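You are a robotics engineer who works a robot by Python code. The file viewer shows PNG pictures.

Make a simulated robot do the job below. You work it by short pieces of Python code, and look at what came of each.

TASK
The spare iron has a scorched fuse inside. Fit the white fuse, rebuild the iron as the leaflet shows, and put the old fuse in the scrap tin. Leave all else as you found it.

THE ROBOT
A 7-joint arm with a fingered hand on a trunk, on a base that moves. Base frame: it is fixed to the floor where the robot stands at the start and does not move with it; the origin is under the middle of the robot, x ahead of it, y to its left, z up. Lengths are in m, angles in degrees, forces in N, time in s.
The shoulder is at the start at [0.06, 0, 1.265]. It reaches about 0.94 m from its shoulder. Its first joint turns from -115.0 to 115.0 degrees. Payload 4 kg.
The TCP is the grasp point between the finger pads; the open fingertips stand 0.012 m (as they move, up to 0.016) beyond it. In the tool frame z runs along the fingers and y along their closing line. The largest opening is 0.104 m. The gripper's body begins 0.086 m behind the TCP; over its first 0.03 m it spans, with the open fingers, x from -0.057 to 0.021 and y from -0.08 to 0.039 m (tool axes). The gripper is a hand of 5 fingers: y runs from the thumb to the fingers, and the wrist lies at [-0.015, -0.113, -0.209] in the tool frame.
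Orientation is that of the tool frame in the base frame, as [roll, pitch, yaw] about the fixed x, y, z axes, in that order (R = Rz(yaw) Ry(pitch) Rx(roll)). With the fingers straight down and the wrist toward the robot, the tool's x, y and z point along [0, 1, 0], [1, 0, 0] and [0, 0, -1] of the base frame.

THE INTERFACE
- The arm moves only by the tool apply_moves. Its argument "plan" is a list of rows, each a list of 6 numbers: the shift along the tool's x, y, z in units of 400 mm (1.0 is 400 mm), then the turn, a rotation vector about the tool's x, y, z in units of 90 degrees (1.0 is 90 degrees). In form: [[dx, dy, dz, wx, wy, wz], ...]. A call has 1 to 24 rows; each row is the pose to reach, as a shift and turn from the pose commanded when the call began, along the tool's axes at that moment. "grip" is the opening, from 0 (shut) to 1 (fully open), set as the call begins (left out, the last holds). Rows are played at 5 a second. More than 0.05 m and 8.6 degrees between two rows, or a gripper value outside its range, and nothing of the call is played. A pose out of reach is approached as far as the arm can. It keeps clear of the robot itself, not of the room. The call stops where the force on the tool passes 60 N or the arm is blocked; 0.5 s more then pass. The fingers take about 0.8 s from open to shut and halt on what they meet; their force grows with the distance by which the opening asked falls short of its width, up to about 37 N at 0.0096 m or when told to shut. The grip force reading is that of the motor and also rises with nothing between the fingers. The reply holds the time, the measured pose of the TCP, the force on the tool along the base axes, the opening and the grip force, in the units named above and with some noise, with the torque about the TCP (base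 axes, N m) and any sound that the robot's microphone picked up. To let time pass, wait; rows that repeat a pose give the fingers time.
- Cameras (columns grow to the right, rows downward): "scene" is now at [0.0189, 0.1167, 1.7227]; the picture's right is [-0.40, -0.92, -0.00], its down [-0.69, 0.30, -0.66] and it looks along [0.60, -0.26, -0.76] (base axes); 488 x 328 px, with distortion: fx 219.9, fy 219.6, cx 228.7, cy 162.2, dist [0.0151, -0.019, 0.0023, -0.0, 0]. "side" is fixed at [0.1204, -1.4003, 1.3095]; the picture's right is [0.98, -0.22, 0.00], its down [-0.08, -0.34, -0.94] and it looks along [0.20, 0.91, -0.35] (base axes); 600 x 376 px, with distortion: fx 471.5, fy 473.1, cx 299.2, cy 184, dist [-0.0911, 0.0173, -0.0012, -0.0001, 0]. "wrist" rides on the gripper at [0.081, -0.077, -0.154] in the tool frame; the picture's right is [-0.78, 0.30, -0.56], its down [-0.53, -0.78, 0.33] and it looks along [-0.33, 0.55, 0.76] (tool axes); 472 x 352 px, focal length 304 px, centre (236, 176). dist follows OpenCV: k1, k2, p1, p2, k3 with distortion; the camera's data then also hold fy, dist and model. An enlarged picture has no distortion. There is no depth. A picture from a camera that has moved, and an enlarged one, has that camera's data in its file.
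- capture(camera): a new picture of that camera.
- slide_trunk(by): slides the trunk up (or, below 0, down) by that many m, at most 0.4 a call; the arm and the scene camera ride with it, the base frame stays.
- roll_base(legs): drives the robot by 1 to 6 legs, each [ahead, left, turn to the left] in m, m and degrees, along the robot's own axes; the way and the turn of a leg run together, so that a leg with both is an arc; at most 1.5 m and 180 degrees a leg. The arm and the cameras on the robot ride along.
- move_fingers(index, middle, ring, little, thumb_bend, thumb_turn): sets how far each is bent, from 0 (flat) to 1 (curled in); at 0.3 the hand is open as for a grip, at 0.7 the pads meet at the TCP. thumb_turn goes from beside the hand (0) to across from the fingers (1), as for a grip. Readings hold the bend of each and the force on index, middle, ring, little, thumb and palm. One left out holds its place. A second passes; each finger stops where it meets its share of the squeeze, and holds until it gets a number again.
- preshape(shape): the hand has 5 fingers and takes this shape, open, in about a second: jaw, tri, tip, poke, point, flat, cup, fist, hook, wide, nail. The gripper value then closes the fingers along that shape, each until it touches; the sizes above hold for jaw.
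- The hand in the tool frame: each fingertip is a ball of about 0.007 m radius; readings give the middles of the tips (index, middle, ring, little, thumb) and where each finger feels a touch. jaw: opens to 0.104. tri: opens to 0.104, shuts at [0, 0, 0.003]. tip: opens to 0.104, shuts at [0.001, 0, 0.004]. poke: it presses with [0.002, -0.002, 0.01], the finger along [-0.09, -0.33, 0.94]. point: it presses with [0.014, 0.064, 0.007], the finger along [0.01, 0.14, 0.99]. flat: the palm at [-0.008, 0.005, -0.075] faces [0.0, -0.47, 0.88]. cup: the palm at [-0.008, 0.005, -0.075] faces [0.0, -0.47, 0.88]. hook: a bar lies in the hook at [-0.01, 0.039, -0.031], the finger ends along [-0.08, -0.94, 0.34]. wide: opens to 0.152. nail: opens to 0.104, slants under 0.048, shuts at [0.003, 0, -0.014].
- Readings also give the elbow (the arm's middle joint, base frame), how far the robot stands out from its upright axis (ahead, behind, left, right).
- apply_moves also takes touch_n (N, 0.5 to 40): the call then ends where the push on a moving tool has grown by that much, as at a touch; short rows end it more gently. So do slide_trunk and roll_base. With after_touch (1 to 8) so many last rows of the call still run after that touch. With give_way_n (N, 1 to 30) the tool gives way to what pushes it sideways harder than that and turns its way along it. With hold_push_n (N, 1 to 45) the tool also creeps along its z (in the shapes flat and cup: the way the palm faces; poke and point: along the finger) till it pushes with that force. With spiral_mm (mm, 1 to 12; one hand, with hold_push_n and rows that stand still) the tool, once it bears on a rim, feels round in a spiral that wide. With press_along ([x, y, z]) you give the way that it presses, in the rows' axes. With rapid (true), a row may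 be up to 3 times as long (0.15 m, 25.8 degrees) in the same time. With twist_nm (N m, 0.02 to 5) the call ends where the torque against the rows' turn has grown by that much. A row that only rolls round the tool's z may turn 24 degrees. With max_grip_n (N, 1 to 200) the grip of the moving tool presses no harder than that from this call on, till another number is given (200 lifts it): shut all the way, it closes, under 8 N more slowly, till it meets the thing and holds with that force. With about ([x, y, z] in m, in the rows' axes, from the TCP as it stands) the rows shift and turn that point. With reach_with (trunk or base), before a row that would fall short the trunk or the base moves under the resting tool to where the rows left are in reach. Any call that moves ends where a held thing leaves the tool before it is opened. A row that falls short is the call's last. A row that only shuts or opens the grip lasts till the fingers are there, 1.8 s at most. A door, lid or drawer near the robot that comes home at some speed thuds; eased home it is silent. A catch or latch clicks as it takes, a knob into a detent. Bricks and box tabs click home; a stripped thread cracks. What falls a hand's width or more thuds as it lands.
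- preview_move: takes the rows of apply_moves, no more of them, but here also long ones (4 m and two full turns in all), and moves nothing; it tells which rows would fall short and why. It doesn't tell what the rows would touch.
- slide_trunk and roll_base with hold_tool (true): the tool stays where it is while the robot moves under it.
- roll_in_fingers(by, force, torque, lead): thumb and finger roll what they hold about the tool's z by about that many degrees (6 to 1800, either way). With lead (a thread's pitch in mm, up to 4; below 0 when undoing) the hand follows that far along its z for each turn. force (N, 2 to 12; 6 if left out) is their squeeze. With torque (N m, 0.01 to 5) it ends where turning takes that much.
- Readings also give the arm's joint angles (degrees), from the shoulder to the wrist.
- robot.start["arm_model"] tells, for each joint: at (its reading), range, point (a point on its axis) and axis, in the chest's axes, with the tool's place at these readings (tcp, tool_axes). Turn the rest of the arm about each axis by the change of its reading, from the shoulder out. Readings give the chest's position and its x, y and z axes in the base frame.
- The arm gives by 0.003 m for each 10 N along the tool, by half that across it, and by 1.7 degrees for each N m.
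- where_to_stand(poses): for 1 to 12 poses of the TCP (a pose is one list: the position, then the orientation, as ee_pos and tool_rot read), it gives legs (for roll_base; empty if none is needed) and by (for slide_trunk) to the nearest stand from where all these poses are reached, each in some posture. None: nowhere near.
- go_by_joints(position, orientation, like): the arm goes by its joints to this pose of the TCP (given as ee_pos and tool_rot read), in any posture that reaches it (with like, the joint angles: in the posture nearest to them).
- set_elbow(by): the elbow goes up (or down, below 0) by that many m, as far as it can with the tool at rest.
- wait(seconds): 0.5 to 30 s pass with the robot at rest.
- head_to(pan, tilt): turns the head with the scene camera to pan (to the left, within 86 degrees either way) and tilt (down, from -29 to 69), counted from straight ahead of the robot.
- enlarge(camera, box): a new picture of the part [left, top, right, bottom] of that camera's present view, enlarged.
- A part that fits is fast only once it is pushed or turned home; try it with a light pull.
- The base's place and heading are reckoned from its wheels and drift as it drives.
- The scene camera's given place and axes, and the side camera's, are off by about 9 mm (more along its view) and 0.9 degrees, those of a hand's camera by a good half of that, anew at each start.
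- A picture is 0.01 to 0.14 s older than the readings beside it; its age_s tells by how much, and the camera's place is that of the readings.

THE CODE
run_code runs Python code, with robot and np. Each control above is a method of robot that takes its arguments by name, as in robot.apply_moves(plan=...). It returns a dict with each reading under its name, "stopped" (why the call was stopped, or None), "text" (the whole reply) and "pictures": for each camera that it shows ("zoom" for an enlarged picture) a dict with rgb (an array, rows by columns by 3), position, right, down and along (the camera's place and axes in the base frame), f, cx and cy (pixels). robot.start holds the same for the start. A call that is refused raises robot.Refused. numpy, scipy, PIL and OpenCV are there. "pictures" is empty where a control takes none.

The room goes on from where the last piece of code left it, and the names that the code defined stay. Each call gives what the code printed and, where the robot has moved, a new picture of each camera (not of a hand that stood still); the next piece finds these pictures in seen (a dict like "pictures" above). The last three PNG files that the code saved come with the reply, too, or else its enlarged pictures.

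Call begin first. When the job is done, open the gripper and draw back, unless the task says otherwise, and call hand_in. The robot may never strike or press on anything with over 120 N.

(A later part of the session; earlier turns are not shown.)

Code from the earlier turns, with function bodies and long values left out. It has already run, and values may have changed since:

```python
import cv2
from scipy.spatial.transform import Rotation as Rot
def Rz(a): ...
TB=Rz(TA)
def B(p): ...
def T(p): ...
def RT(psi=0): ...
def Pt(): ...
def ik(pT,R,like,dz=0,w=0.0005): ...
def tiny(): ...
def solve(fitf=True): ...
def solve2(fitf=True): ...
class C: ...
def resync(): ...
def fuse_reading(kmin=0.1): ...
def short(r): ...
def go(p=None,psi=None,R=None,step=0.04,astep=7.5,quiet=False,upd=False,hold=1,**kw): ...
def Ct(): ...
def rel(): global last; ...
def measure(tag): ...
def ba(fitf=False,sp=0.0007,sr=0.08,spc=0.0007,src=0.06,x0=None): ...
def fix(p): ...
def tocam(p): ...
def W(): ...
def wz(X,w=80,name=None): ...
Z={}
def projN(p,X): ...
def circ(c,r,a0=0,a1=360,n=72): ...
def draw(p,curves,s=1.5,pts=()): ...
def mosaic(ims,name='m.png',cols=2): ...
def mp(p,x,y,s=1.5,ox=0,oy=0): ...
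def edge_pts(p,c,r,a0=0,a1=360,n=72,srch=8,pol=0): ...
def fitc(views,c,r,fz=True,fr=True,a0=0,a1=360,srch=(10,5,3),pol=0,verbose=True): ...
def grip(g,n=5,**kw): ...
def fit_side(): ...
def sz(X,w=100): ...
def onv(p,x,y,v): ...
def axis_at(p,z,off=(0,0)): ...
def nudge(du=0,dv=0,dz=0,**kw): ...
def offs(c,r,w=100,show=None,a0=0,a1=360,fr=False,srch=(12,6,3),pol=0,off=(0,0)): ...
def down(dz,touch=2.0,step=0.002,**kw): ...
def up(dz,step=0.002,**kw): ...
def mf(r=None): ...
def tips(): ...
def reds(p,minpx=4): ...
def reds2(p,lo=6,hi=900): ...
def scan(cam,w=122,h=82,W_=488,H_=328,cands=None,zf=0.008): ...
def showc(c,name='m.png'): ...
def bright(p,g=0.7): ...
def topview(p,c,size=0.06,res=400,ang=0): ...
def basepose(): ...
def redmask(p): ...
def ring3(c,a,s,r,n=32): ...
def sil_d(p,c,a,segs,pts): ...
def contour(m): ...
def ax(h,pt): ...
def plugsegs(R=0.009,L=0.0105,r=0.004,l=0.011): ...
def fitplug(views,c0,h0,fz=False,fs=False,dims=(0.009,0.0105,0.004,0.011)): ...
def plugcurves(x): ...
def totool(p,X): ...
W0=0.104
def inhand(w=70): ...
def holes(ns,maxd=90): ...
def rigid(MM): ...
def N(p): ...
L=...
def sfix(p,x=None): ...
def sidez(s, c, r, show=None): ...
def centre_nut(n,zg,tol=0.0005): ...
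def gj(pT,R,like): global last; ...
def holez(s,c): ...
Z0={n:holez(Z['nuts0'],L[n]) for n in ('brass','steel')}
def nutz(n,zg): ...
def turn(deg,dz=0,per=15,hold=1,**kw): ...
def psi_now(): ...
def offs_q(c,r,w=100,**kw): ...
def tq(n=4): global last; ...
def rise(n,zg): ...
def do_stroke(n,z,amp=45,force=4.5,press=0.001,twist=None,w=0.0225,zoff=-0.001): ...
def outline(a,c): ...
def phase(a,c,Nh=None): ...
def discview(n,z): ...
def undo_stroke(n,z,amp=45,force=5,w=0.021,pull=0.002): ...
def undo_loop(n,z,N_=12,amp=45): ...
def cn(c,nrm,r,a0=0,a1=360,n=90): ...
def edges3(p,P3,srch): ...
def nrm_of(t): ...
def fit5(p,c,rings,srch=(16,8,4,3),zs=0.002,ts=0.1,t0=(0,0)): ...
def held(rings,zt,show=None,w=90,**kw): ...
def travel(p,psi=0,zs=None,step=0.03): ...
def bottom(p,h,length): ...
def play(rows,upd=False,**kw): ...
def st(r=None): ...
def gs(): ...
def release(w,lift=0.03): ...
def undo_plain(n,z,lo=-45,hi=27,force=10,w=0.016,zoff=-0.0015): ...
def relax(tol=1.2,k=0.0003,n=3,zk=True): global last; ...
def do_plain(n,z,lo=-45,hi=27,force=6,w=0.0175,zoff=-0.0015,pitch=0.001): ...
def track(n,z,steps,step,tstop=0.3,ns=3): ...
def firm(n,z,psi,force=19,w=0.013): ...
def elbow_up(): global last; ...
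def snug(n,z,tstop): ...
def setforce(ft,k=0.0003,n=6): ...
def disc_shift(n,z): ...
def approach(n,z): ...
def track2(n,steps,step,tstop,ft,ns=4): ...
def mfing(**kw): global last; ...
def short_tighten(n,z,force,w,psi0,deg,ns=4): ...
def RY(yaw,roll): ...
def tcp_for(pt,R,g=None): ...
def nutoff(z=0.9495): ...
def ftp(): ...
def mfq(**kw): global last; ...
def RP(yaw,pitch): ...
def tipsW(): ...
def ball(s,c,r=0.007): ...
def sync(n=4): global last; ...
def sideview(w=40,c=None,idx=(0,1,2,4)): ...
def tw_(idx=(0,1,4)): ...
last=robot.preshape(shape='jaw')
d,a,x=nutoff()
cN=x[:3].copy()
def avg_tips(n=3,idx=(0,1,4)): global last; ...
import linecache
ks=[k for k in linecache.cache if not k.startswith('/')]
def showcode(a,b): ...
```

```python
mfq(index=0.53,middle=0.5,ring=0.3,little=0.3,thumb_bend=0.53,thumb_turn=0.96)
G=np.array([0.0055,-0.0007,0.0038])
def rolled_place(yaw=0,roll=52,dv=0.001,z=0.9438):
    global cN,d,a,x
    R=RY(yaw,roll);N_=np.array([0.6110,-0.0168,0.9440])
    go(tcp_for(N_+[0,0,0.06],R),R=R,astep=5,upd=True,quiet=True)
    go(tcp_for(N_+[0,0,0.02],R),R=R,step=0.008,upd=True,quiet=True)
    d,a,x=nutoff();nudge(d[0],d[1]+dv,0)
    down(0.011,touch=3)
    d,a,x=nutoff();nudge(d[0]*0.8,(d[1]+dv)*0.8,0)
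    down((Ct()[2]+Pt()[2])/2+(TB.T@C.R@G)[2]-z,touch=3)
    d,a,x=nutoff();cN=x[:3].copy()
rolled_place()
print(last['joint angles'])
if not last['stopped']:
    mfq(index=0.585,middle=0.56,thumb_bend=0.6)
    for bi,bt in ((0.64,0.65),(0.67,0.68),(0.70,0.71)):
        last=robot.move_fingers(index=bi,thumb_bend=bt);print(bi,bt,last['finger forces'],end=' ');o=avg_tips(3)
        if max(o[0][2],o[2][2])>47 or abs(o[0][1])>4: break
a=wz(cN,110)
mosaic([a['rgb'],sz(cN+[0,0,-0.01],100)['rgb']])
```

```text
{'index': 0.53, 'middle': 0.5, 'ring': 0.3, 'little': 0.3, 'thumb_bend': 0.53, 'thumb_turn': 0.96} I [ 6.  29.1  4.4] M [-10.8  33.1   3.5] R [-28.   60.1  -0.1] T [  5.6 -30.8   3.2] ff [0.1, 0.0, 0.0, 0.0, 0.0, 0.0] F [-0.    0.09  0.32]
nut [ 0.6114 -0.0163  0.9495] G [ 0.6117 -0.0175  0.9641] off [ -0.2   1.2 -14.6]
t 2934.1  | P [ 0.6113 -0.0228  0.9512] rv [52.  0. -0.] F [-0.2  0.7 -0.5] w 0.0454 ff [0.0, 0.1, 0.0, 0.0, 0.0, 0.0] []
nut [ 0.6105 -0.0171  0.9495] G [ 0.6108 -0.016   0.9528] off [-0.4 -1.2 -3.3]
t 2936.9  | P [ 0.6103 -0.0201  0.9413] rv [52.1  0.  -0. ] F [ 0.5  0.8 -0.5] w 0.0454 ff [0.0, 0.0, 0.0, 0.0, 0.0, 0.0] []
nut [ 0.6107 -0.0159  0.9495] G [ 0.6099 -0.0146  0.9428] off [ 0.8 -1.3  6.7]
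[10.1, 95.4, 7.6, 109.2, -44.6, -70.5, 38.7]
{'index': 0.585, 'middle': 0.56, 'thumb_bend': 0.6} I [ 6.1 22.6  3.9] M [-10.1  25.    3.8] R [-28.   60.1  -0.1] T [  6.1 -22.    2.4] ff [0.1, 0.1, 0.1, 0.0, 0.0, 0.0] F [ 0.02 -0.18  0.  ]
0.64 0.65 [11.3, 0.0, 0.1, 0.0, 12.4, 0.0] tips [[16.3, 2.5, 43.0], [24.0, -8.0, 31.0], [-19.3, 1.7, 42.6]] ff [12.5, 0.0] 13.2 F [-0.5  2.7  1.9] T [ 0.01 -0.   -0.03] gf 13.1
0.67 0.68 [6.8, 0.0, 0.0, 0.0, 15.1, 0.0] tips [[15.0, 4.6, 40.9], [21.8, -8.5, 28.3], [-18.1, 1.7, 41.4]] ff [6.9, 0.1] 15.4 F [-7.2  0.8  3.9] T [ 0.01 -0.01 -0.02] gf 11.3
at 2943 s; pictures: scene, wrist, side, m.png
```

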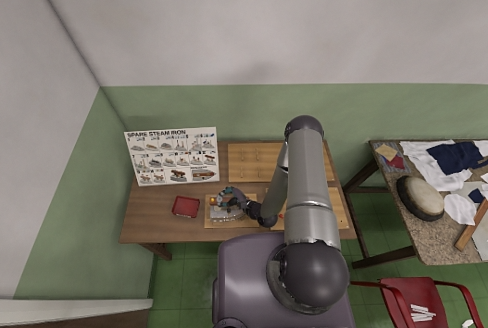

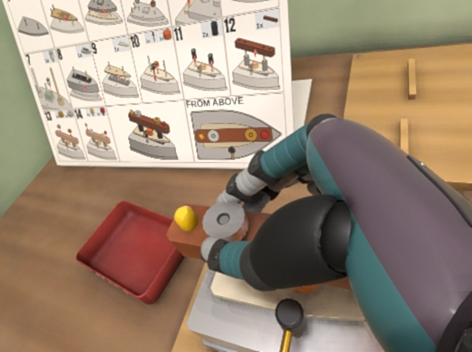

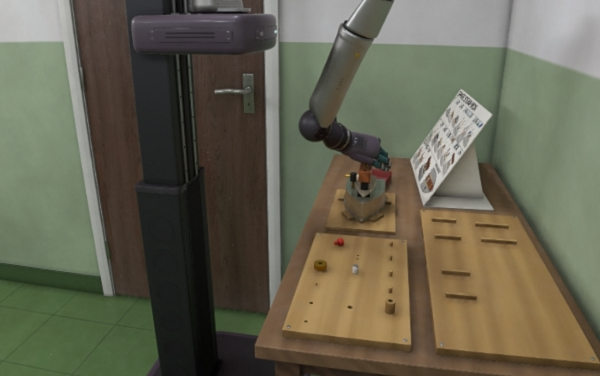

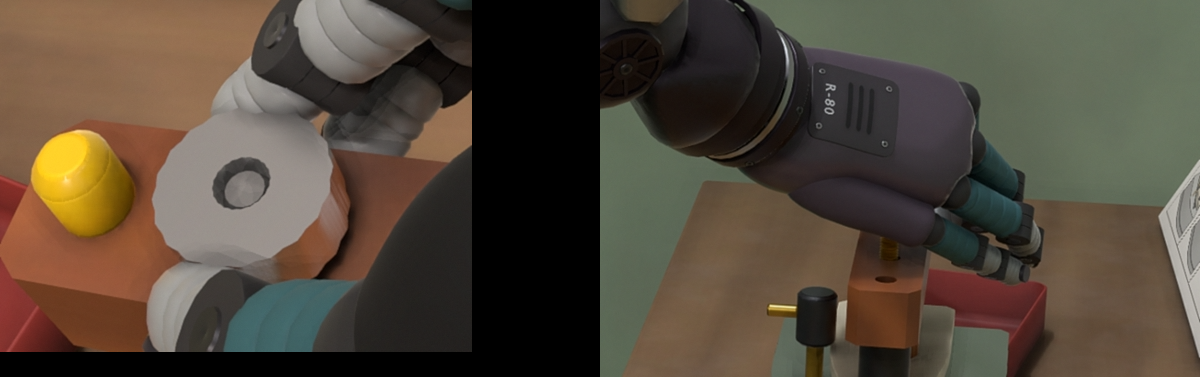

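```python
mfq(index=0.55,thumb_bend=0.55);mfq(index=0.54,thumb_bend=0.54)
nudge(0,0,0.004,hold=2)
d,a,x=nutoff();nudge(d[0]*0.8,(d[1]+0.002)*0.8,0)
down((Ct()[2]+Pt()[2])/2+(TB.T@C.R@G)[2]-0.9440,touch=3)
d,a,x=nutoff();cN=x[:3].copy()
mfq(index=0.585,middle=0.57,thumb_bend=0.6)
last=robot.move_fingers(index=0.645,thumb_bend=0.655);o=avg_tips(2)
bm,bt=0.60,0.655
for k in range(4):
    f=mf();bm+=0.025-np.clip(f[0]*0.005,-0.015,0.015);bt+=0.018+np.clip(f[0]*0.005,-0.018,0.015)
    last=robot.move_fingers(middle=round(bm,3),thumb_bend=round(bt,3));print(round(bm,3),round(bt,3),end=' ');o=avg_tips(2)
    if max(o[0][2],o[2][2])>46.5 or abs(o[0][1])>5 or abs(mf()[0])>5: break
a=wz(cN,110)
mosaic([a['rgb'],sz(cN+[0,0,-0.01],100)['rgb']])
```

```text
{'index': 0.55, 'thumb_bend': 0.55} I [ 6.1 25.8  4.1] M [-10.8  24.6   4.4] R [-28.   60.1  -0.1] T [  5.7 -29.1   2.7] ff [0.1, 0.0, 0.0, 0.0, 0.0, 0.1] F [-1.59  0.69  0.87]
{'index': 0.54, 'thumb_bend': 0.54} I [ 6.5 27.9  3.2] M [-10.8  24.6   4.4] R [-28.   60.1  -0.1] T [  5.7 -29.1   2.7] ff [0.0, 0.0, 0.0, 0.0, 0.0, 0.0] F [ 0.14 -0.08  0.  ]
nut [ 0.6108 -0.016   0.9495] G [ 0.6109 -0.0153  0.9477] off [-0.2 -0.7  1.8]
t 2947.1  | P [ 0.6115 -0.0218  0.9427] rv [52.1  0.1 -0.1] F [-1.  -0.4  0.4] w 0.0422 ff [0.0, 0.1, 0.0, 0.0, 0.1, 0.0] []
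nut [ 0.6109 -0.0167  0.9495] G [ 0.6105 -0.0145  0.9441] off [ 0.4 -2.2  5.4]
{'index': 0.585, 'middle': 0.57, 'thumb_bend': 0.6} I [ 5.9 22.5  4.4] M [-10.8  24.6   4.4] R [-28.   60.1  -0.1] T [  5.8 -22.    2.9] ff [0.0, 0.0, 0.0, 0.1, 0.0, 0.0] F [-0.29 -0.29  0.08]
tips [[15.6, 4.3, 42.9], [24.5, -5.4, 30.4], [-17.5, 2.1, 42.8]] ff [11.2, 0.0] 10.8 F [-0.6  3.5  0.8] T [-0.04  0.01  0.02] gf 10.7
0.628 0.67 tips [[17.8, 3.2, 44.0], [22.1, -5.9, 32.4], [-17.6, 6.1, 44.7]] ff [6.2, 0.0] 2.5 F [4.5 2.2 1.7] T [-0.06 -0.03  0.02] gf 4.3
0.638 0.703 tips [[17.1, 3.6, 45.3], [19.8, -6.3, 30.5], [-16.7, 3.2, 43.7]] ff [4.2, 0.1] 10.5 F [-1.9  1.3  2.6] T [-0.01  0.02  0.06] gf 7.8
0.673 0.711 tips [[18.0, 3.9, 47.3], [17.9, -7.3, 31.0], [-15.7, 3.8, 44.3]] ff [5.7, 3.5] 17.6 F [-1.5 -1.4  2.6] T [-0.16 -0.27 -0.1 ] gf 14.0
at 2959 s; pictures: scene, wrist, side, m.png
```

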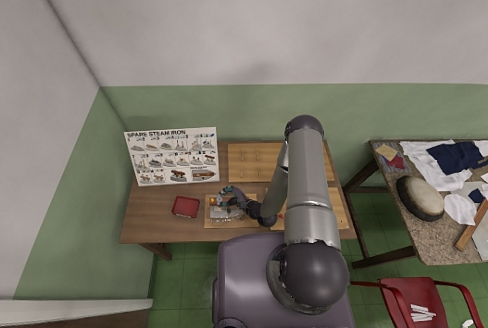

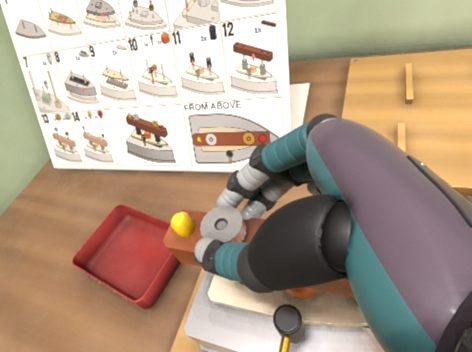

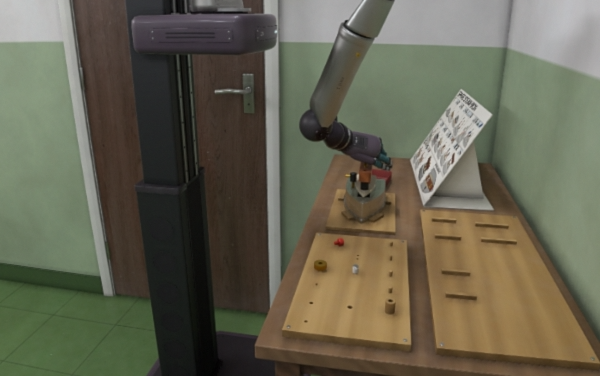

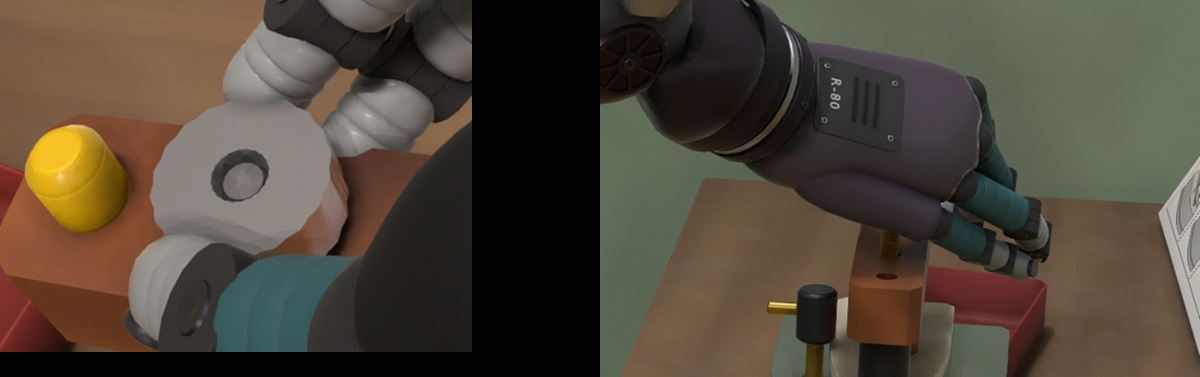

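```python
def turn_about(c,deg,per=7.5,hold=1,dz=0,**kw):
    n=int(np.ceil(abs(deg)/per));rows=[];cb=B(c)
    for k in range(1,n+1):
        Q=Rz(np.radians(deg*k/n));p1=cb+Q@(C.p-cb)+np.array([0,0,dz*k/n]);R1=Q@C.R
        rows.append(list(C.R.T@(p1-C.p)/0.4)+list(Rot.from_matrix(C.R.T@R1).as_rotvec(degrees=True)/90))
    rows=[[float(v) for v in r] for r in rows]
    return play(rows+[rows[-1]]*hold,**kw)
def nphase():
    a=wz(cN,80);x=fitc([a],cN,0.0134,fz=False,fr=False,srch=(14,6,3),verbose=False);am_,p=phase(a,x[:3],20);return round(am_,3),round(p,1),a
am_,p0,a0=nphase();print(am_,p0);ims=[a0['rgb']]
for k in range(3):
    r=turn_about(cN,14,per=7,hold=2)
    am_,p1,a1=nphase();print('stage',k,am_,p1,'d',round((p1-p0+3)%18-3,1),end=' ');p0=p1;ims.append(a1['rgb'])
    o=avg_tips(1)
    if r['stopped'] or np.linalg.norm(mf()[:2])>10: break
mosaic(ims)
```

```text
0.147 6.1
stage 0 0.163 -7.9 d 4.0 tips [[13.2, 10.0, 45.6], [17.7, 0.1, 29.4], [-16.9, 2.9, 46.7]] ff [5.0, 0.0] 18.7 F [-4.3  2.6  2.7] T [-0.06 -0.2   0.06] gf 12.1
stage 1 0.168 6.0 d 13.9 tips [[11.7, 10.8, 46.4], [17.7, -0.7, 31.7], [-17.6, -4.9, 47.3]] ff [5.6, 3.7] 20.2 F [-4.1 -1.9  4.8] T [-0.05 -0.42 -0.29] gf 15.5
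stage 2 0.12 -6.6 d 5.4 tips [[13.5, 11.0, 46.3], [18.4, -0.9, 31.3], [-10.3, -13.7, 46.2]] ff [6.1, 2.6] 18.8 F [  2.7 -10.3   3.8] T [ 0.01 -0.02  0.32] gf 14.5
at 2975 s; pictures: scene, wrist, side, m.png
```

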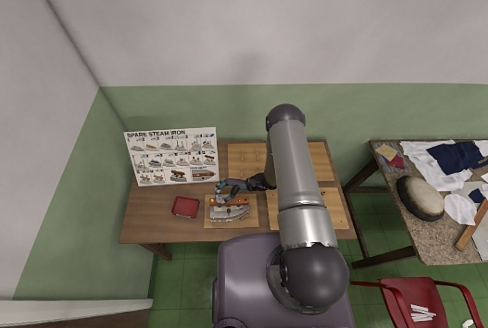

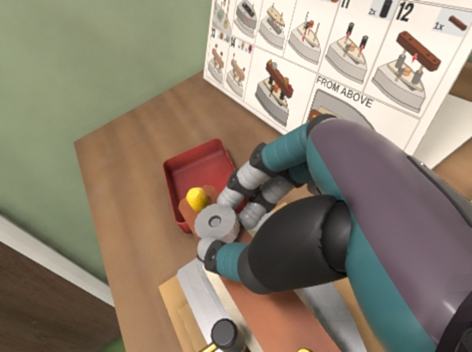

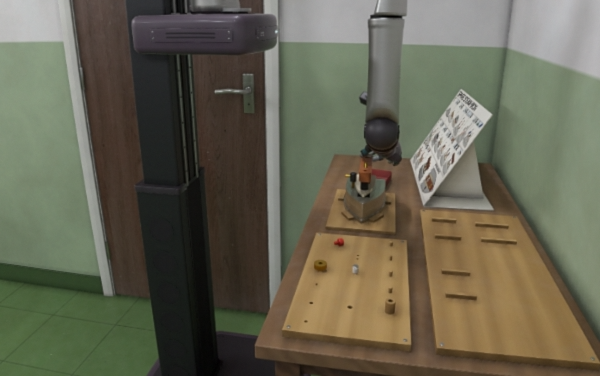

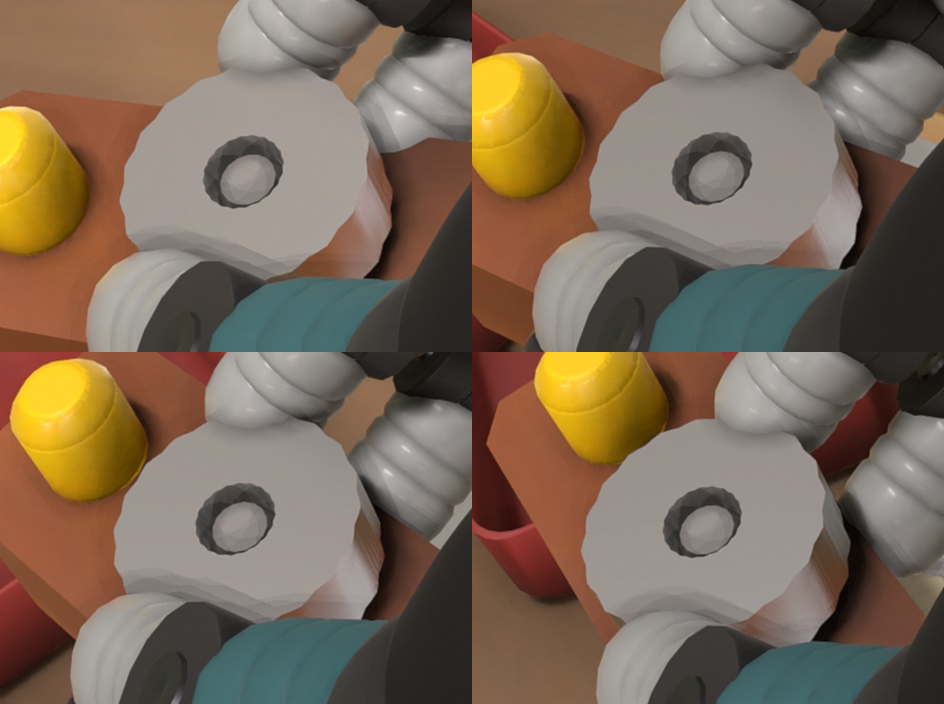

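```python
mfq(index=0.52,middle=0.5,thumb_bend=0.52)
up(0.05,step=0.005);sync()
go((0.61,-0.017,1.02),0,astep=5,upd=True,quiet=True)
last=robot.preshape(shape='tri');grip(0.036/W0,n=5,max_grip_n=20)
z=0.9496;L['steel'][:2]=[0.6108,-0.0168]
approach('steel',z)
firm('steel',z,-42,force=23,w=0.011)
out=[]
for j in range(8):
    r=turn(8,hold=3);t_=tq(3);out.append('%.3f(%.1f)'%(t_[2],np.linalg.norm(mf()[:2])))
print(' '.join(out));grip(0.034/W0,n=4)
z=undo_plain('steel',z,force=17,w=0.014)
for k in range(3): z=undo_plain('steel',z,force=8,w=0.017)
go(None,0,quiet=True);up(0.02,step=0.007)
v_,r_=disc_shift('steel',z);mosaic([r_,v_])
```

```text
{'index': 0.52, 'middle': 0.5, 'thumb_bend': 0.52} I [ 5.1 30.6  3.8] M [-11.2  32.8   4.1] R [-28.   60.1  -0.1] T [  5.7 -32.7   3.5] ff [0.0, 0.1, 0.0, 0.1, 0.0, 0.1] F [ 1.4  -4.02  0.89]
elbow [-45.5, 61.0, -5.2, 125.2, 33.1, -39.1, 12.1] [0.5  0.02 1.58] 
w 0.017 ff [7.4, 7.8, 0.0, 0.0, 15.4, 0.0] F [-0.38  0.45  0.32] [[9.7, 16.3, 3.9], [-7.8, 15.4, 4.2], [-0.1, -17.1, 4.1]]
-0.060(1.5) -0.100(0.8) -0.077(2.7) -0.100(3.9) -0.087(4.0) -0.070(3.9) -0.077(3.1) -0.067(3.5)
F [-1.17 -2.13 -0.07] Tz -0.017 rise 0.41 du 0.72
F [-1.9   0.12 -0.3 ] Tz -0.017 rise 0.63 du 0.79
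F [-1.69  3.03  0.71] Tz -0.017 rise 0.86 du 0.78
F [-1.05  0.11  1.06] Tz -0.017 rise 1.12 du 0.78
disc shift px 3 -3 0.92
at 3066 s; pictures: scene, wrist, side, m.png
```

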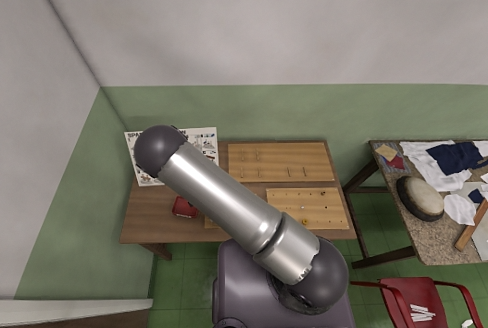

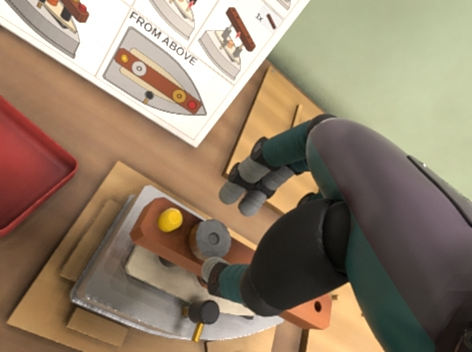

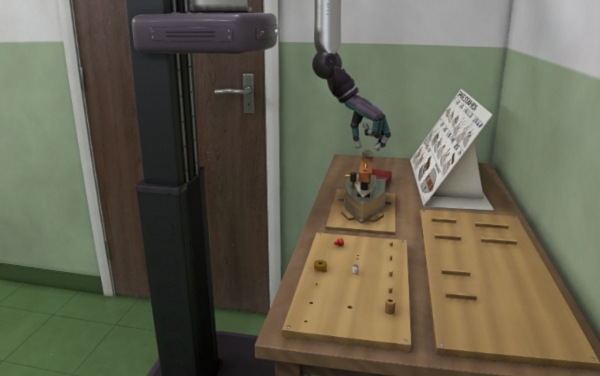

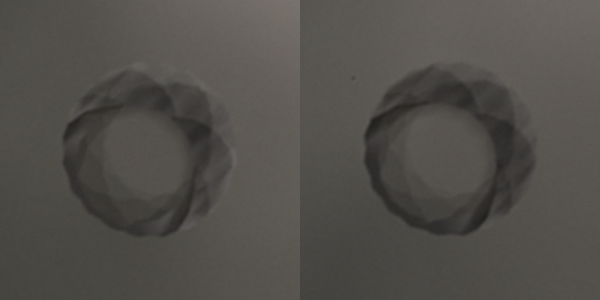

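```python
z=0.9506;approach('steel',z)
for k in range(7):
    z=do_plain('steel',z,pitch=0.00125)
    if z-Z0['steel'][2]<0.00033: break
z=0.9496
short_tighten('steel',z,19,0.013,27,63,2)
short_tighten('steel',z,23,0.011,27,49,2)
go(None,0,quiet=True);up(0.02,step=0.007);approach('steel',z)
for k in range(4):
    tm=short_tighten('steel',z,28,0.009,22,35)
    if tm>0.262: break
print(rise('steel',z),last['joint angles']);tiny()
```

```text
elbow [-50.2, 71.2, -9.6, 119.5, 29.0, -39.9, 21.7] [0.5  0.05 1.52] 
F [-1.03 -1.    0.59] Tz -0.01 rise 0.89 du 0.71
F [-1.44 -0.35  0.32] Tz 0.017 rise 0.64 du 0.82
F [-3.54 -2.41 -0.28] Tz 0.01 rise 0.47 du 0.44
F [0.1  0.29 0.18] Tz 0.067 rise 0.28 du 0.6
w 0.0174 ff [9.7, 6.0, 0.0, 0.1, 16.3, 0.1] F [-1.16 -0.07 -0.29] [[7.8, 14.0, 4.0], [-10.3, 12.8, 2.9], [-0.3, -19.4, 2.3]]
-4:0.030(1.6) -11:0.060(0.8) -18:0.085(0.8) -24:0.060(0.9) -28:0.090(0.2) -33:0.080(1.5) -38:0.080(1.6) -42:0.080(2.7) -51:0.100(3.2)
w 0.0176 ff [11.0, 7.9, 0.0, 0.0, 20.1, 0.1] F [-0.49 -1.01 -0.01] [[9.1, 16.5, 4.1], [-9.4, 13.7, 3.1], [0.1, -16.4, 3.1]]
-3:0.090(1.4) -10:0.135(0.4) -19:0.105(2.5) -25:0.145(3.5) -32:0.175(2.9) -37:0.160(3.4) -43:0.200(2.9)
elbow [-52.0, 72.3, -11.5, 119.4, 26.6, -39.4, 25.8] [0.49 0.06 1.52] 
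w 0.0167 ff [13.4, 10.4, 0.0, 0.0, 25.6, 0.1] F [-0.78 -1.82 -0.04] [[9.7, 15.5, 3.5], [-9.4, 15.5, 2.9], [0.0, -15.5, 1.9]]
-2:0.115(3.2) -3:0.178(1.2) -4:0.125(0.6) -4:0.145(3.0) -4:0.108(4.1)
w 0.0173 ff [13.8, 11.8, 0.1, 0.0, 25.4, 0.0] F [-1.07 -0.71  0.32] [[7.9, 15.5, 3.2], [-9.0, 16.0, 3.5], [-2.2, -16.3, 2.0]]
-2:0.190(2.4) -8:0.168(2.9) -8:0.032(8.2)
w 0.016 ff [12.8, 12.8, 0.0, 0.0, 24.3, 0.0] F [-1.99 -1.79  0.05] [[7.6, 15.9, 3.7], [-11.6, 11.0, 2.6], [0.5, -15.3, 2.5]]
-0:0.035(2.5) -1:0.205(0.9) -12:0.240(0.7) -19:0.072(5.8) -17:0.115(5.4)
w 0.0166 ff [12.2, 12.0, 0.0, 0.0, 25.7, 0.1] F [-1.28 -0.25 -0.12] [[9.3, 14.3, 4.7], [-10.1, 14.4, 3.0], [-0.1, -16.3, 2.4]]
-1:0.000(2.4) -3:0.162(3.5) -2:0.193(3.0) -5:0.240(1.8) -5:0.202(7.1)
(np.float64(0.9495689752347601), np.float64(0.02), np.float64(0.97)) [-54.8, 74.7, -10.5, 115.3, 44.3, -34.2, 23.5]
at 3241 s; pictures: scene, wrist, side, t.png
```

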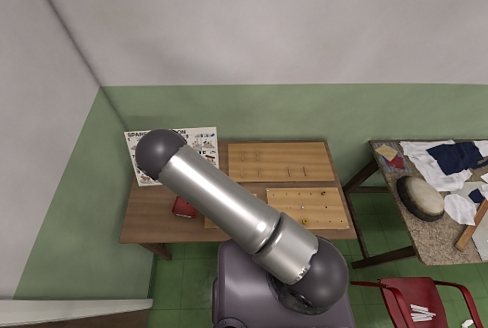

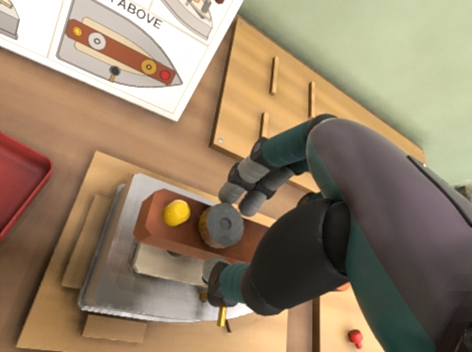

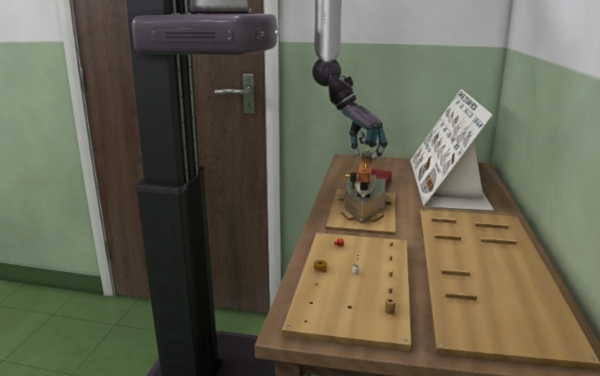

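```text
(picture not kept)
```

```python
go(None,0,quiet=True);up(0.06,step=0.01)
def resample(s_new,s_old):
    H_,W_=s_old['rgb'].shape[:2];yy,xx=np.mgrid[:H_,:W_].astype(float)
    D=((xx-s_old['cx'])/s_old['f'])[...,None]*s_old['right']+((yy-s_old['cy'])/s_old['f'])[...,None]*s_old['down']+s_old['along']
    uv=projN(s_new,s_old['position']+D*1.25).astype(np.float32)
    return cv2.remap(s_new['rgb'],uv[...,0],uv[...,1],cv2.INTER_CUBIC)
s0=Z['nuts0'];c0=onv(s0,300,188,-0.06);print(c0)
s1=sz(c0,50);b=resample(s1,s0)
o0=Z['orig_side'];print(o0['position'],s1['position'],s0['position'])
mosaic([s0['rgb'],b,o0['rgb'],sz((0.614,-0.08,0.875),100)['rgb']])
```

```text
[ 0.6102 -0.06    0.9372]
[ 0.6735 -1.24    1.3098] [ 0.6541 -1.2463  1.3098] [ 0.6541 -1.2463  1.3098]
at 3244 s; pictures: scene, wrist, side, m.png
```

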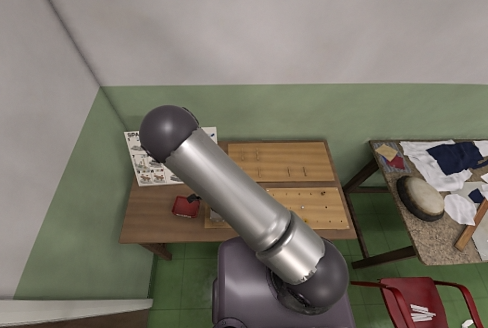

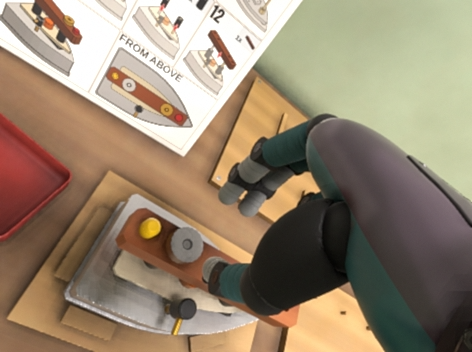

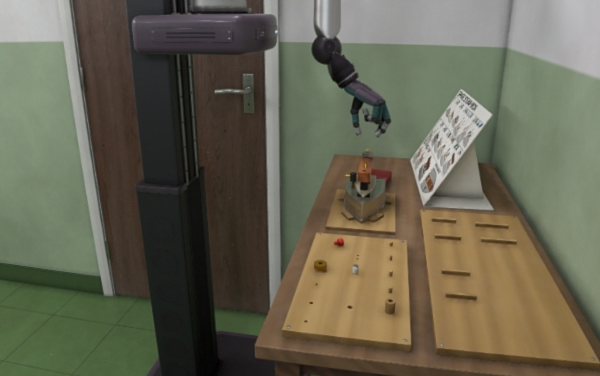

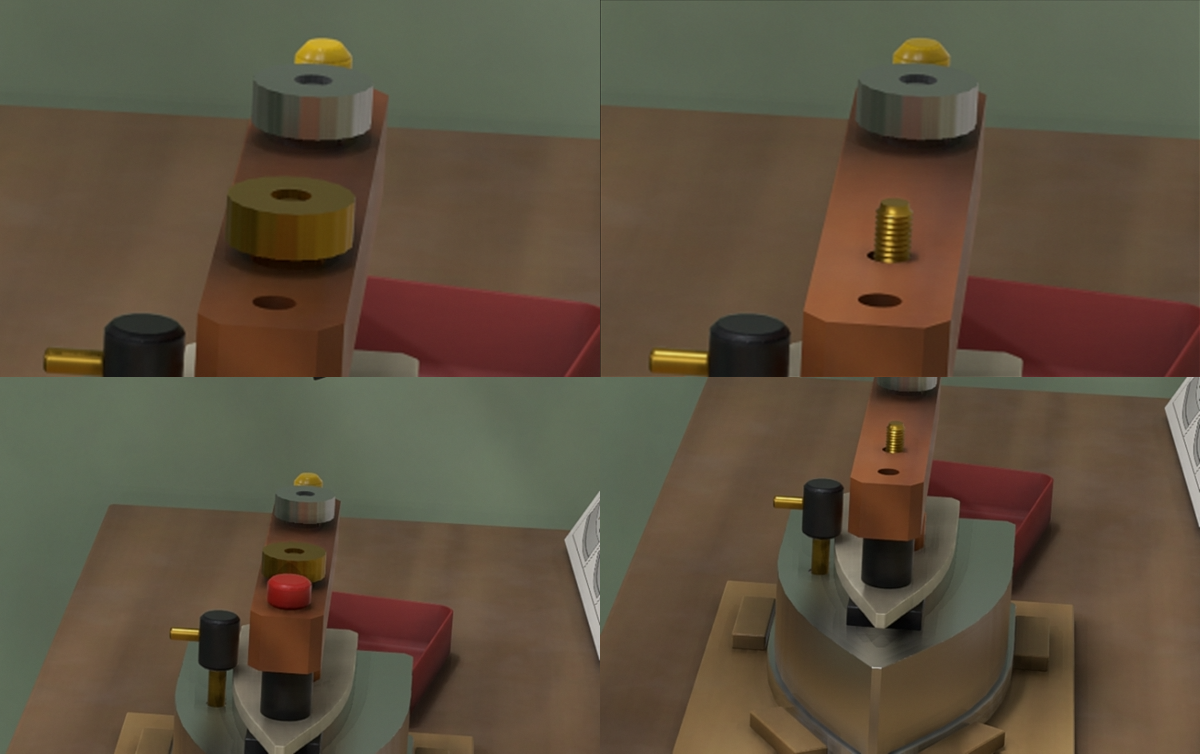

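```python
def shift(A,B_,box,m=12):
    x0,y0,x1,y1=box
    def g(im):
        im=im.astype(np.float32).sum(2);return cv2.GaussianBlur(im,(0,0),1.0)-cv2.GaussianBlur(im,(0,0),6)
    A,B_=g(A),g(B_);Bp=cv2.copyMakeBorder(B_,m,m,m,m,cv2.BORDER_REPLICATE)
    w=cv2.matchTemplate(Bp[y0:y1+2*m,x0:x1+2*m],A[y0:y1,x0:x1],cv2.TM_CCOEFF_NORMED);j,i=np.unravel_index(w.argmax(),w.shape)
    j=np.clip(j,1,2*m-1);i=np.clip(i,1,2*m-1)
    dy=0.5*(w[j-1,i]-w[j+1,i])/(w[j-1,i]-2*w[j,i]+w[j+1,i]);dx=0.5*(w[j,i-1]-w[j,i+1])/(w[j,i-1]-2*w[j,i]+w[j,i+1])
    return round(i+dx-m,2),round(j+dy-m,2),round(float(w.max()),2)
for k in range(2):
    s1=sz(c0,50);b=resample(s1,s0)
    print({n:shift(s0['rgb'],b,bx) for n,bx in dict(nuthole=(285,70,342,92),nutlow=(258,115,368,150),plug=(292,32,355,58),valve=(98,308,190,345),pin=(40,345,100,376),tin=(420,275,560,312),redhole=(245,290,302,315),plate=(365,345,425,372),table=(20,95,200,125)).items()})
print(s0['f']/1.28/1000,'px/mm')
```

```text
{'nuthole': (np.float64(4.92), np.float64(-0.45), 0.98), 'nutlow': (np.float64(3.26), np.float64(-0.23), 0.97), 'plug': (np.float64(-1.8), np.float64(-0.81), 0.9), 'valve': (np.float64(5.49), np.float64(0.02), 0.91), 'pin': (np.float64(5.71), np.float64(-4.14), 0.65), 'tin': (np.float64(0.9), np.float64(-0.11), 0.95), 'redhole': (np.float64(5.84), np.float64(-2.34), 0.98), 'plate': (np.float64(3.36), np.float64(-0.83), 0.99), 'table': (np.float64(-0.87), np.float64(0.11), 0.98)}
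{'nuthole': (np.float64(4.94), np.float64(-0.45), 0.98), 'nutlow': (np.float64(3.25), np.float64(-0.22), 0.97), 'plug': (np.float64(-1.79), np.float64(-0.8), 0.9), 'valve': (np.float64(5.5), np.float64(-0.04), 0.91), 'pin': (np.float64(5.72), np.float64(-4.14), 0.65), 'tin': (np.float64(0.98), np.float64(-0.11), 0.95), 'redhole': (np.float64(5.82), np.float64(-2.34), 0.98), 'plate': (np.float64(3.36), np.float64(-0.83), 0.99), 'table': (np.float64(-0.49), np.float64(0.15), 0.98)}
4.388515625 px/mm
at 3244 s; pictures: 4728_zoom.png, 4729_zoom.png
```

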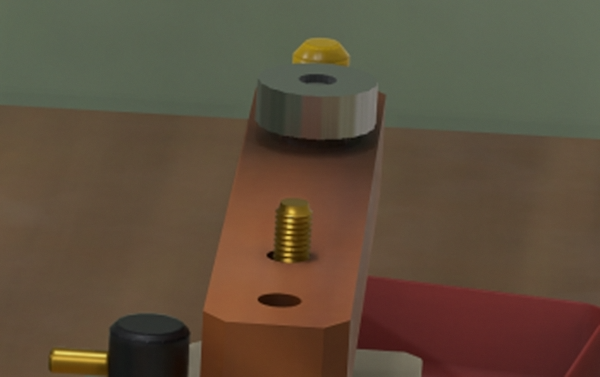

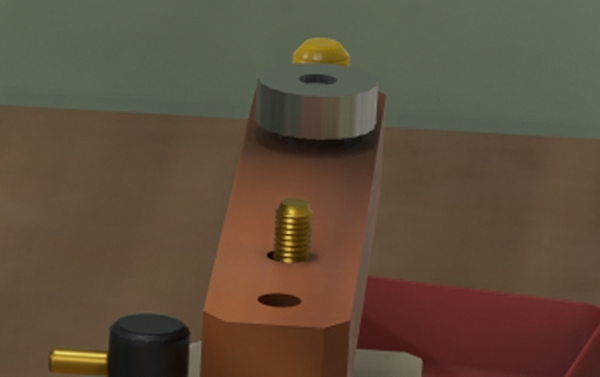

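```python
go((0.60,-0.06,1.09),0,quiet=True,upd=True)
q,e,el=ik((0.60,-0.06,1.09),RT(0),[-15,55,0,128,10,-45,0],w=0.002);print(q.round(0),e)
gj((0.60,-0.06,1.09),RT(0),q)
def rise2():
    b=resample(sz(c0,50),s0);n=shift(s0['rgb'],b,(285,70,342,92));v=shift(s0['rgb'],b,(98,308,190,345))
    return round(-(n[1]-v[1])/4.39/0.94,3),n[:2],v[:2]
z=0.9496;go(np.r_[L['steel'][:2],z+0.03],20,upd=True,quiet=True,step=0.02)
c=np.r_[L['steel'][:2],z];d,x=offs_q(c,0.0134);L['steel'][:2]=x[:2];cN=np.r_[x[:2],0.9495]
nudge(d[0],d[1],z-0.0015-Ct()[2],step=0.005)
def quick(n,deg,psi0,force=28,w=0.009,per=18,z=0.9496):
    firm(n,z,psi0,force=force,w=w);c=np.r_[L[n][:2],z]
    a=wz(c,80);x=fitc([a],c,0.0134,fz=False,fr=False,srch=(14,6,3),verbose=False);p0=phase(a,x[:3],20)[1]
    r=turn(deg,per=per,hold=0);t0=T(last['wrist_torque'])[2];f=T(last['contact_force']).round(1);h=last.get('heard')
    grip(0.034/W0,n=4)
    a=wz(c,80);x=fitc([a],c,0.0134,fz=False,fr=False,srch=(14,6,3),verbose=False);p1=phase(a,x[:3],20)[1]
    dd=(p1-p0)*np.sign(deg)%18
    print('Tz',round(t0,3),'F',f,'turned (mod 18)',round(dd,1),'rise',rise2(),h or '');return dd
print(rise2())
for k in range(2): quick('steel',-36,22)
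print(last['joint angles']);tiny()
```

```text
[-28.  46.   4. 137.  32. -41.  -2.] 1.0118033748780366e-06
t 3246.9  | P [ 0.6011 -0.0603  1.0896] rv [ 0.   0.  -0.2] F [-0.5 -0.1  0.6] w 0.0321 ff [0.0, 0.0, 0.1, 0.1, 0.0, 0.0] []
[-29.1, 46.1, 3.9, 136.8, 32.7, -40.9, -1.3] [ 0.5067 -0.0803  1.6454]
(np.float64(0.102), (np.float64(5.05), np.float64(-0.44)), (np.float64(5.43), np.float64(-0.02)))
w 0.0146 ff [8.8, 11.4, 0.1, 0.0, 21.6, 0.0] F [-0.72  0.35 -0.18] [[9.0, 14.0, 3.6], [-9.1, 15.9, 3.9], [0.9, -16.4, 2.4]]
Tz 0.28 F [0.7 6.3 0.2] turned (mod 18) 7.6 rise (np.float64(0.102), (np.float64(4.86), np.float64(-0.37)), (np.float64(5.4), np.float64(0.05))) 
w 0.0169 ff [9.1, 13.1, 0.0, 0.1, 24.0, 0.1] F [-1.09 -0.35 -0.18] [[8.3, 15.1, 3.2], [-10.9, 15.5, 4.4], [-0.5, -15.5, 1.5]]
Tz 0.23 F [ 0.4  7.5 -0.4] turned (mod 18) 3.1 rise (np.float64(0.095), (np.float64(4.77), np.float64(-0.32)), (np.float64(5.44), np.float64(0.07))) 
[-33.2, 74.5, 9.6, 114.6, 48.0, -49.7, 1.3]
at 3268 s; pictures: scene, wrist, side, t.png
```

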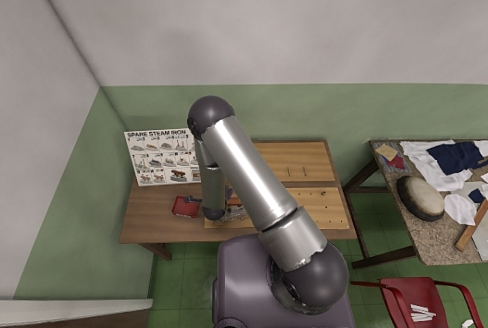

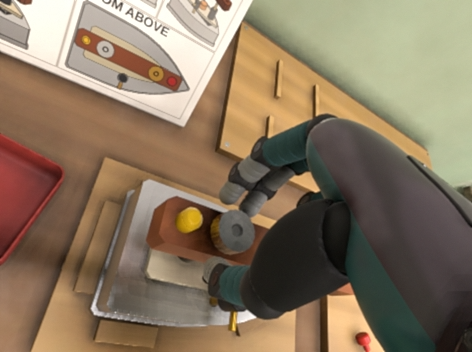

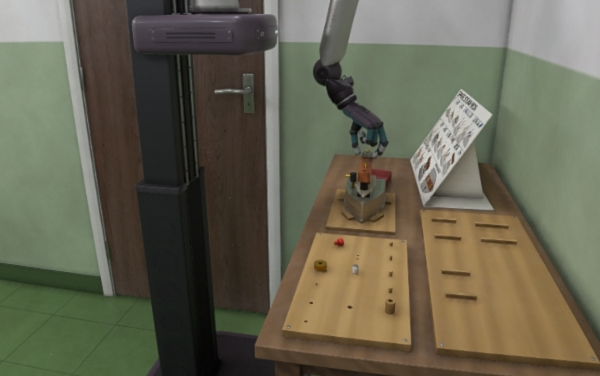

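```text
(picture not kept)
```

```python
go(None,0,quiet=True);up(0.06,step=0.01)
go((0.60,-0.06,1.06),0,quiet=True,upd=True)
last=robot.preshape(shape='nail');grip(0.027/W0,n=6,max_grip_n=20);ftp()
s_a=sz(Pt()+[0,0,0.02],50);ia=draw(s_a,[np.vstack([ball(s_a,t) for t in tipsW()]),ball(s_a,Pt(),0.001)],1.0)
last=robot.preshape(shape='flat');print(last['fingertips'])
s_b=sz(Pt()+[0,0,0.06],110);pc=Pt()+TB.T@C.R@np.array([-0.008,0.005,-0.075]);nn=TB.T@C.R@np.array([0,-0.47,0.88])
ib=draw(s_b,[np.vstack([ball(s_b,t) for t in tipsW()]),np.array([pc+nn*k*0.002 for k in range(10)])],1.0)
mosaic([ia,ib,W()['rgb']])
```

```text
I [  2.   20.6 -14.3] M [ -9.2  -4.3 -46.6] R [-25.4  -6.1 -55.4] T [  3.2 -21.3 -15.1] ff [0.0, 0.0, 0.0, 0.0, 0.0, 0.0] F [ 0.09 -0.17  0.17]
[[0.0115, 0.0936, -0.0205], [-0.0106, 0.1001, -0.0132], [-0.0317, 0.0887, -0.016], [-0.0564, 0.0669, -0.0275], [0.0462, 0.0555, -0.0481]]
at 3276 s; pictures: scene, wrist, side, m.png
```

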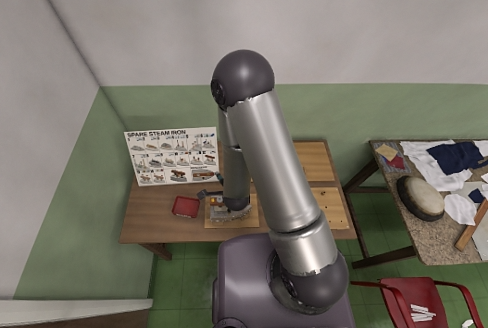

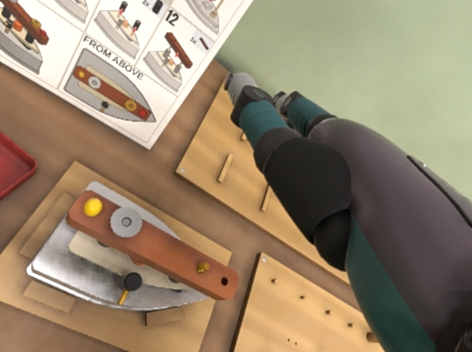

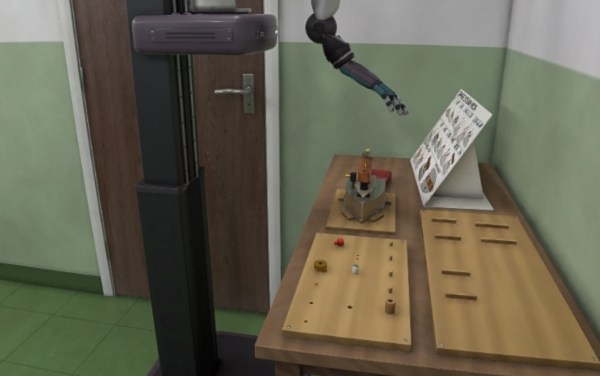

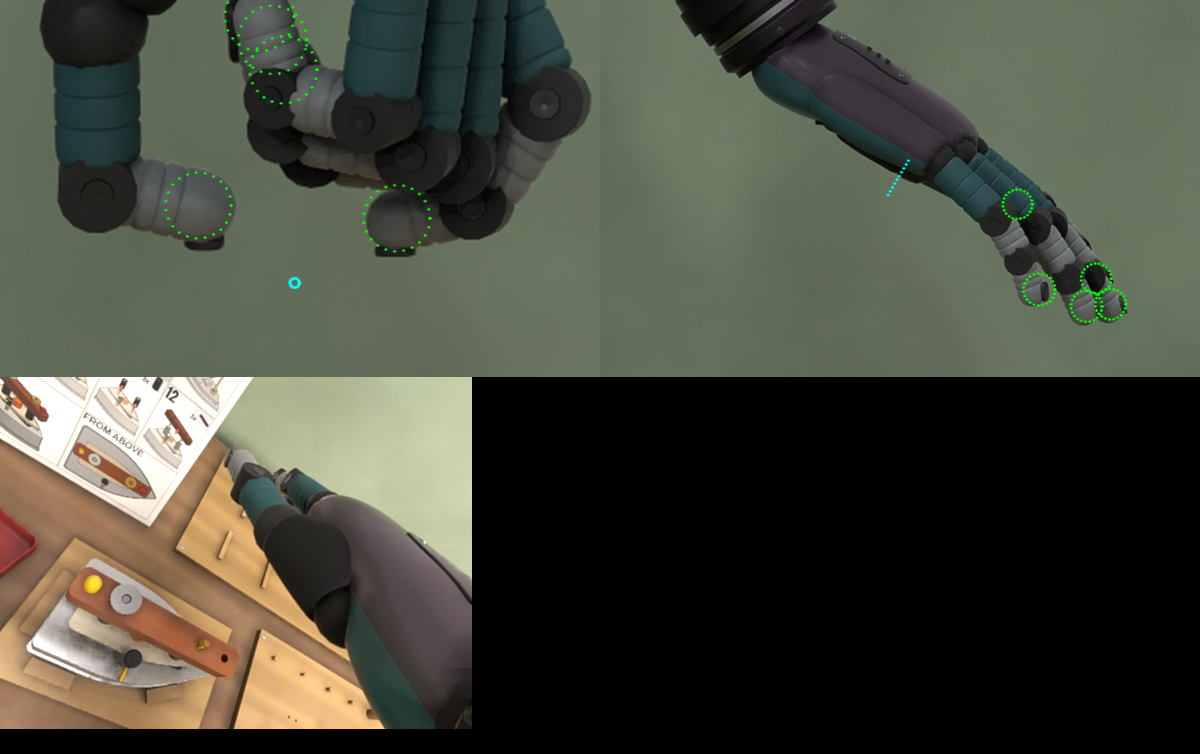

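```python
last=robot.preshape(shape='nail');grip(0.038/W0,n=6,max_grip_n=20);ftp()
G=np.array([0.0026,-0.0003,-0.0147])
def nail_place(psi,z=0.9457,first=False):
    global cN
    R=RT(psi)
    if first: go(tcp_for(np.r_[cN[:2],0.985],R),R=R,step=0.02,upd=True,quiet=True)
    else: go(tcp_for(Ct()+TB.T@C.R@G,R),R=R,upd=True,quiet=True)
    d,a,x=nutoff();nudge(d[0]*0.8,d[1]*0.8,0)
    if first:
        down(0.025,touch=3,step=0.003);d,a,x=nutoff();nudge(d[0]*0.8,d[1]*0.8,0)
    down((Ct()[2]+Pt()[2])/2+(TB.T@C.R@G)[2]-z,touch=3);cN=x[:3].copy()
nail_place(15,first=True)
i1=sideview(36,idx=(0,4))
grip(0.018/W0,n=7,max_grip_n=15);avg_tips(2,idx=(0,4));print(last['grip_width'],Ct(),Pt())
i2=sideview(36,idx=(0,4))
mosaic([i1,i2,wz(cN,110)['rgb']])
```

```text
I [  1.6  25.6 -14.3] M [ -8.6  -4.1 -47.1] R [-24.9  -7.4 -55.5] T [  2.6 -26.4 -14.7] ff [0.0, 0.0, 0.0, 0.0, 0.1, 0.0] F [-0.02  0.11  0.01]
nut [ 0.6119 -0.0171  0.9495] G [ 0.6115 -0.0151  0.9877] off [  0.3  -2.  -38.2]
t 3284.1  | P [ 0.6116 -0.0212  0.9456] rv [ 0.2  0.1 15. ] F [-0.1  0.6 -0.2] w 0.0384 ff [0.0, 0.0, 0.1, 0.0, 0.0, 0.0] []
nut [ 0.6105 -0.0164  0.9495] G [ 0.6106 -0.0182  0.9601] off [ -0.1   1.7 -10.6]
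t 3286.9  | P [ 0.6116 -0.0197  0.9311] rv [ 0.2  0.1 15. ] F [-0.4  0.1  0.3] w 0.0384 ff [0.0, 0.0, 0.0, 0.1, 0.1, 0.0] []
tips [[0.0255, 0.0049, 0.9454], [-0.025, -0.0076, 0.9459]]
tips [[16.4, 4.1, 45.4], [-17.5, -6.5, 45.8]] ff [9.0, 0.1] 9.1 F [-0.  -1.1  0.7] T [ 0.04 -0.01 -0.06] gf 7.8
0.0204 [ 0.6121 -0.0191  0.931 ] [ 0.6115 -0.0199  0.9312]
tips [[0.0164, 0.0041, 0.9454], [-0.0175, -0.0065, 0.9458]]
at 3290 s; pictures: scene, wrist, side, m.png
```

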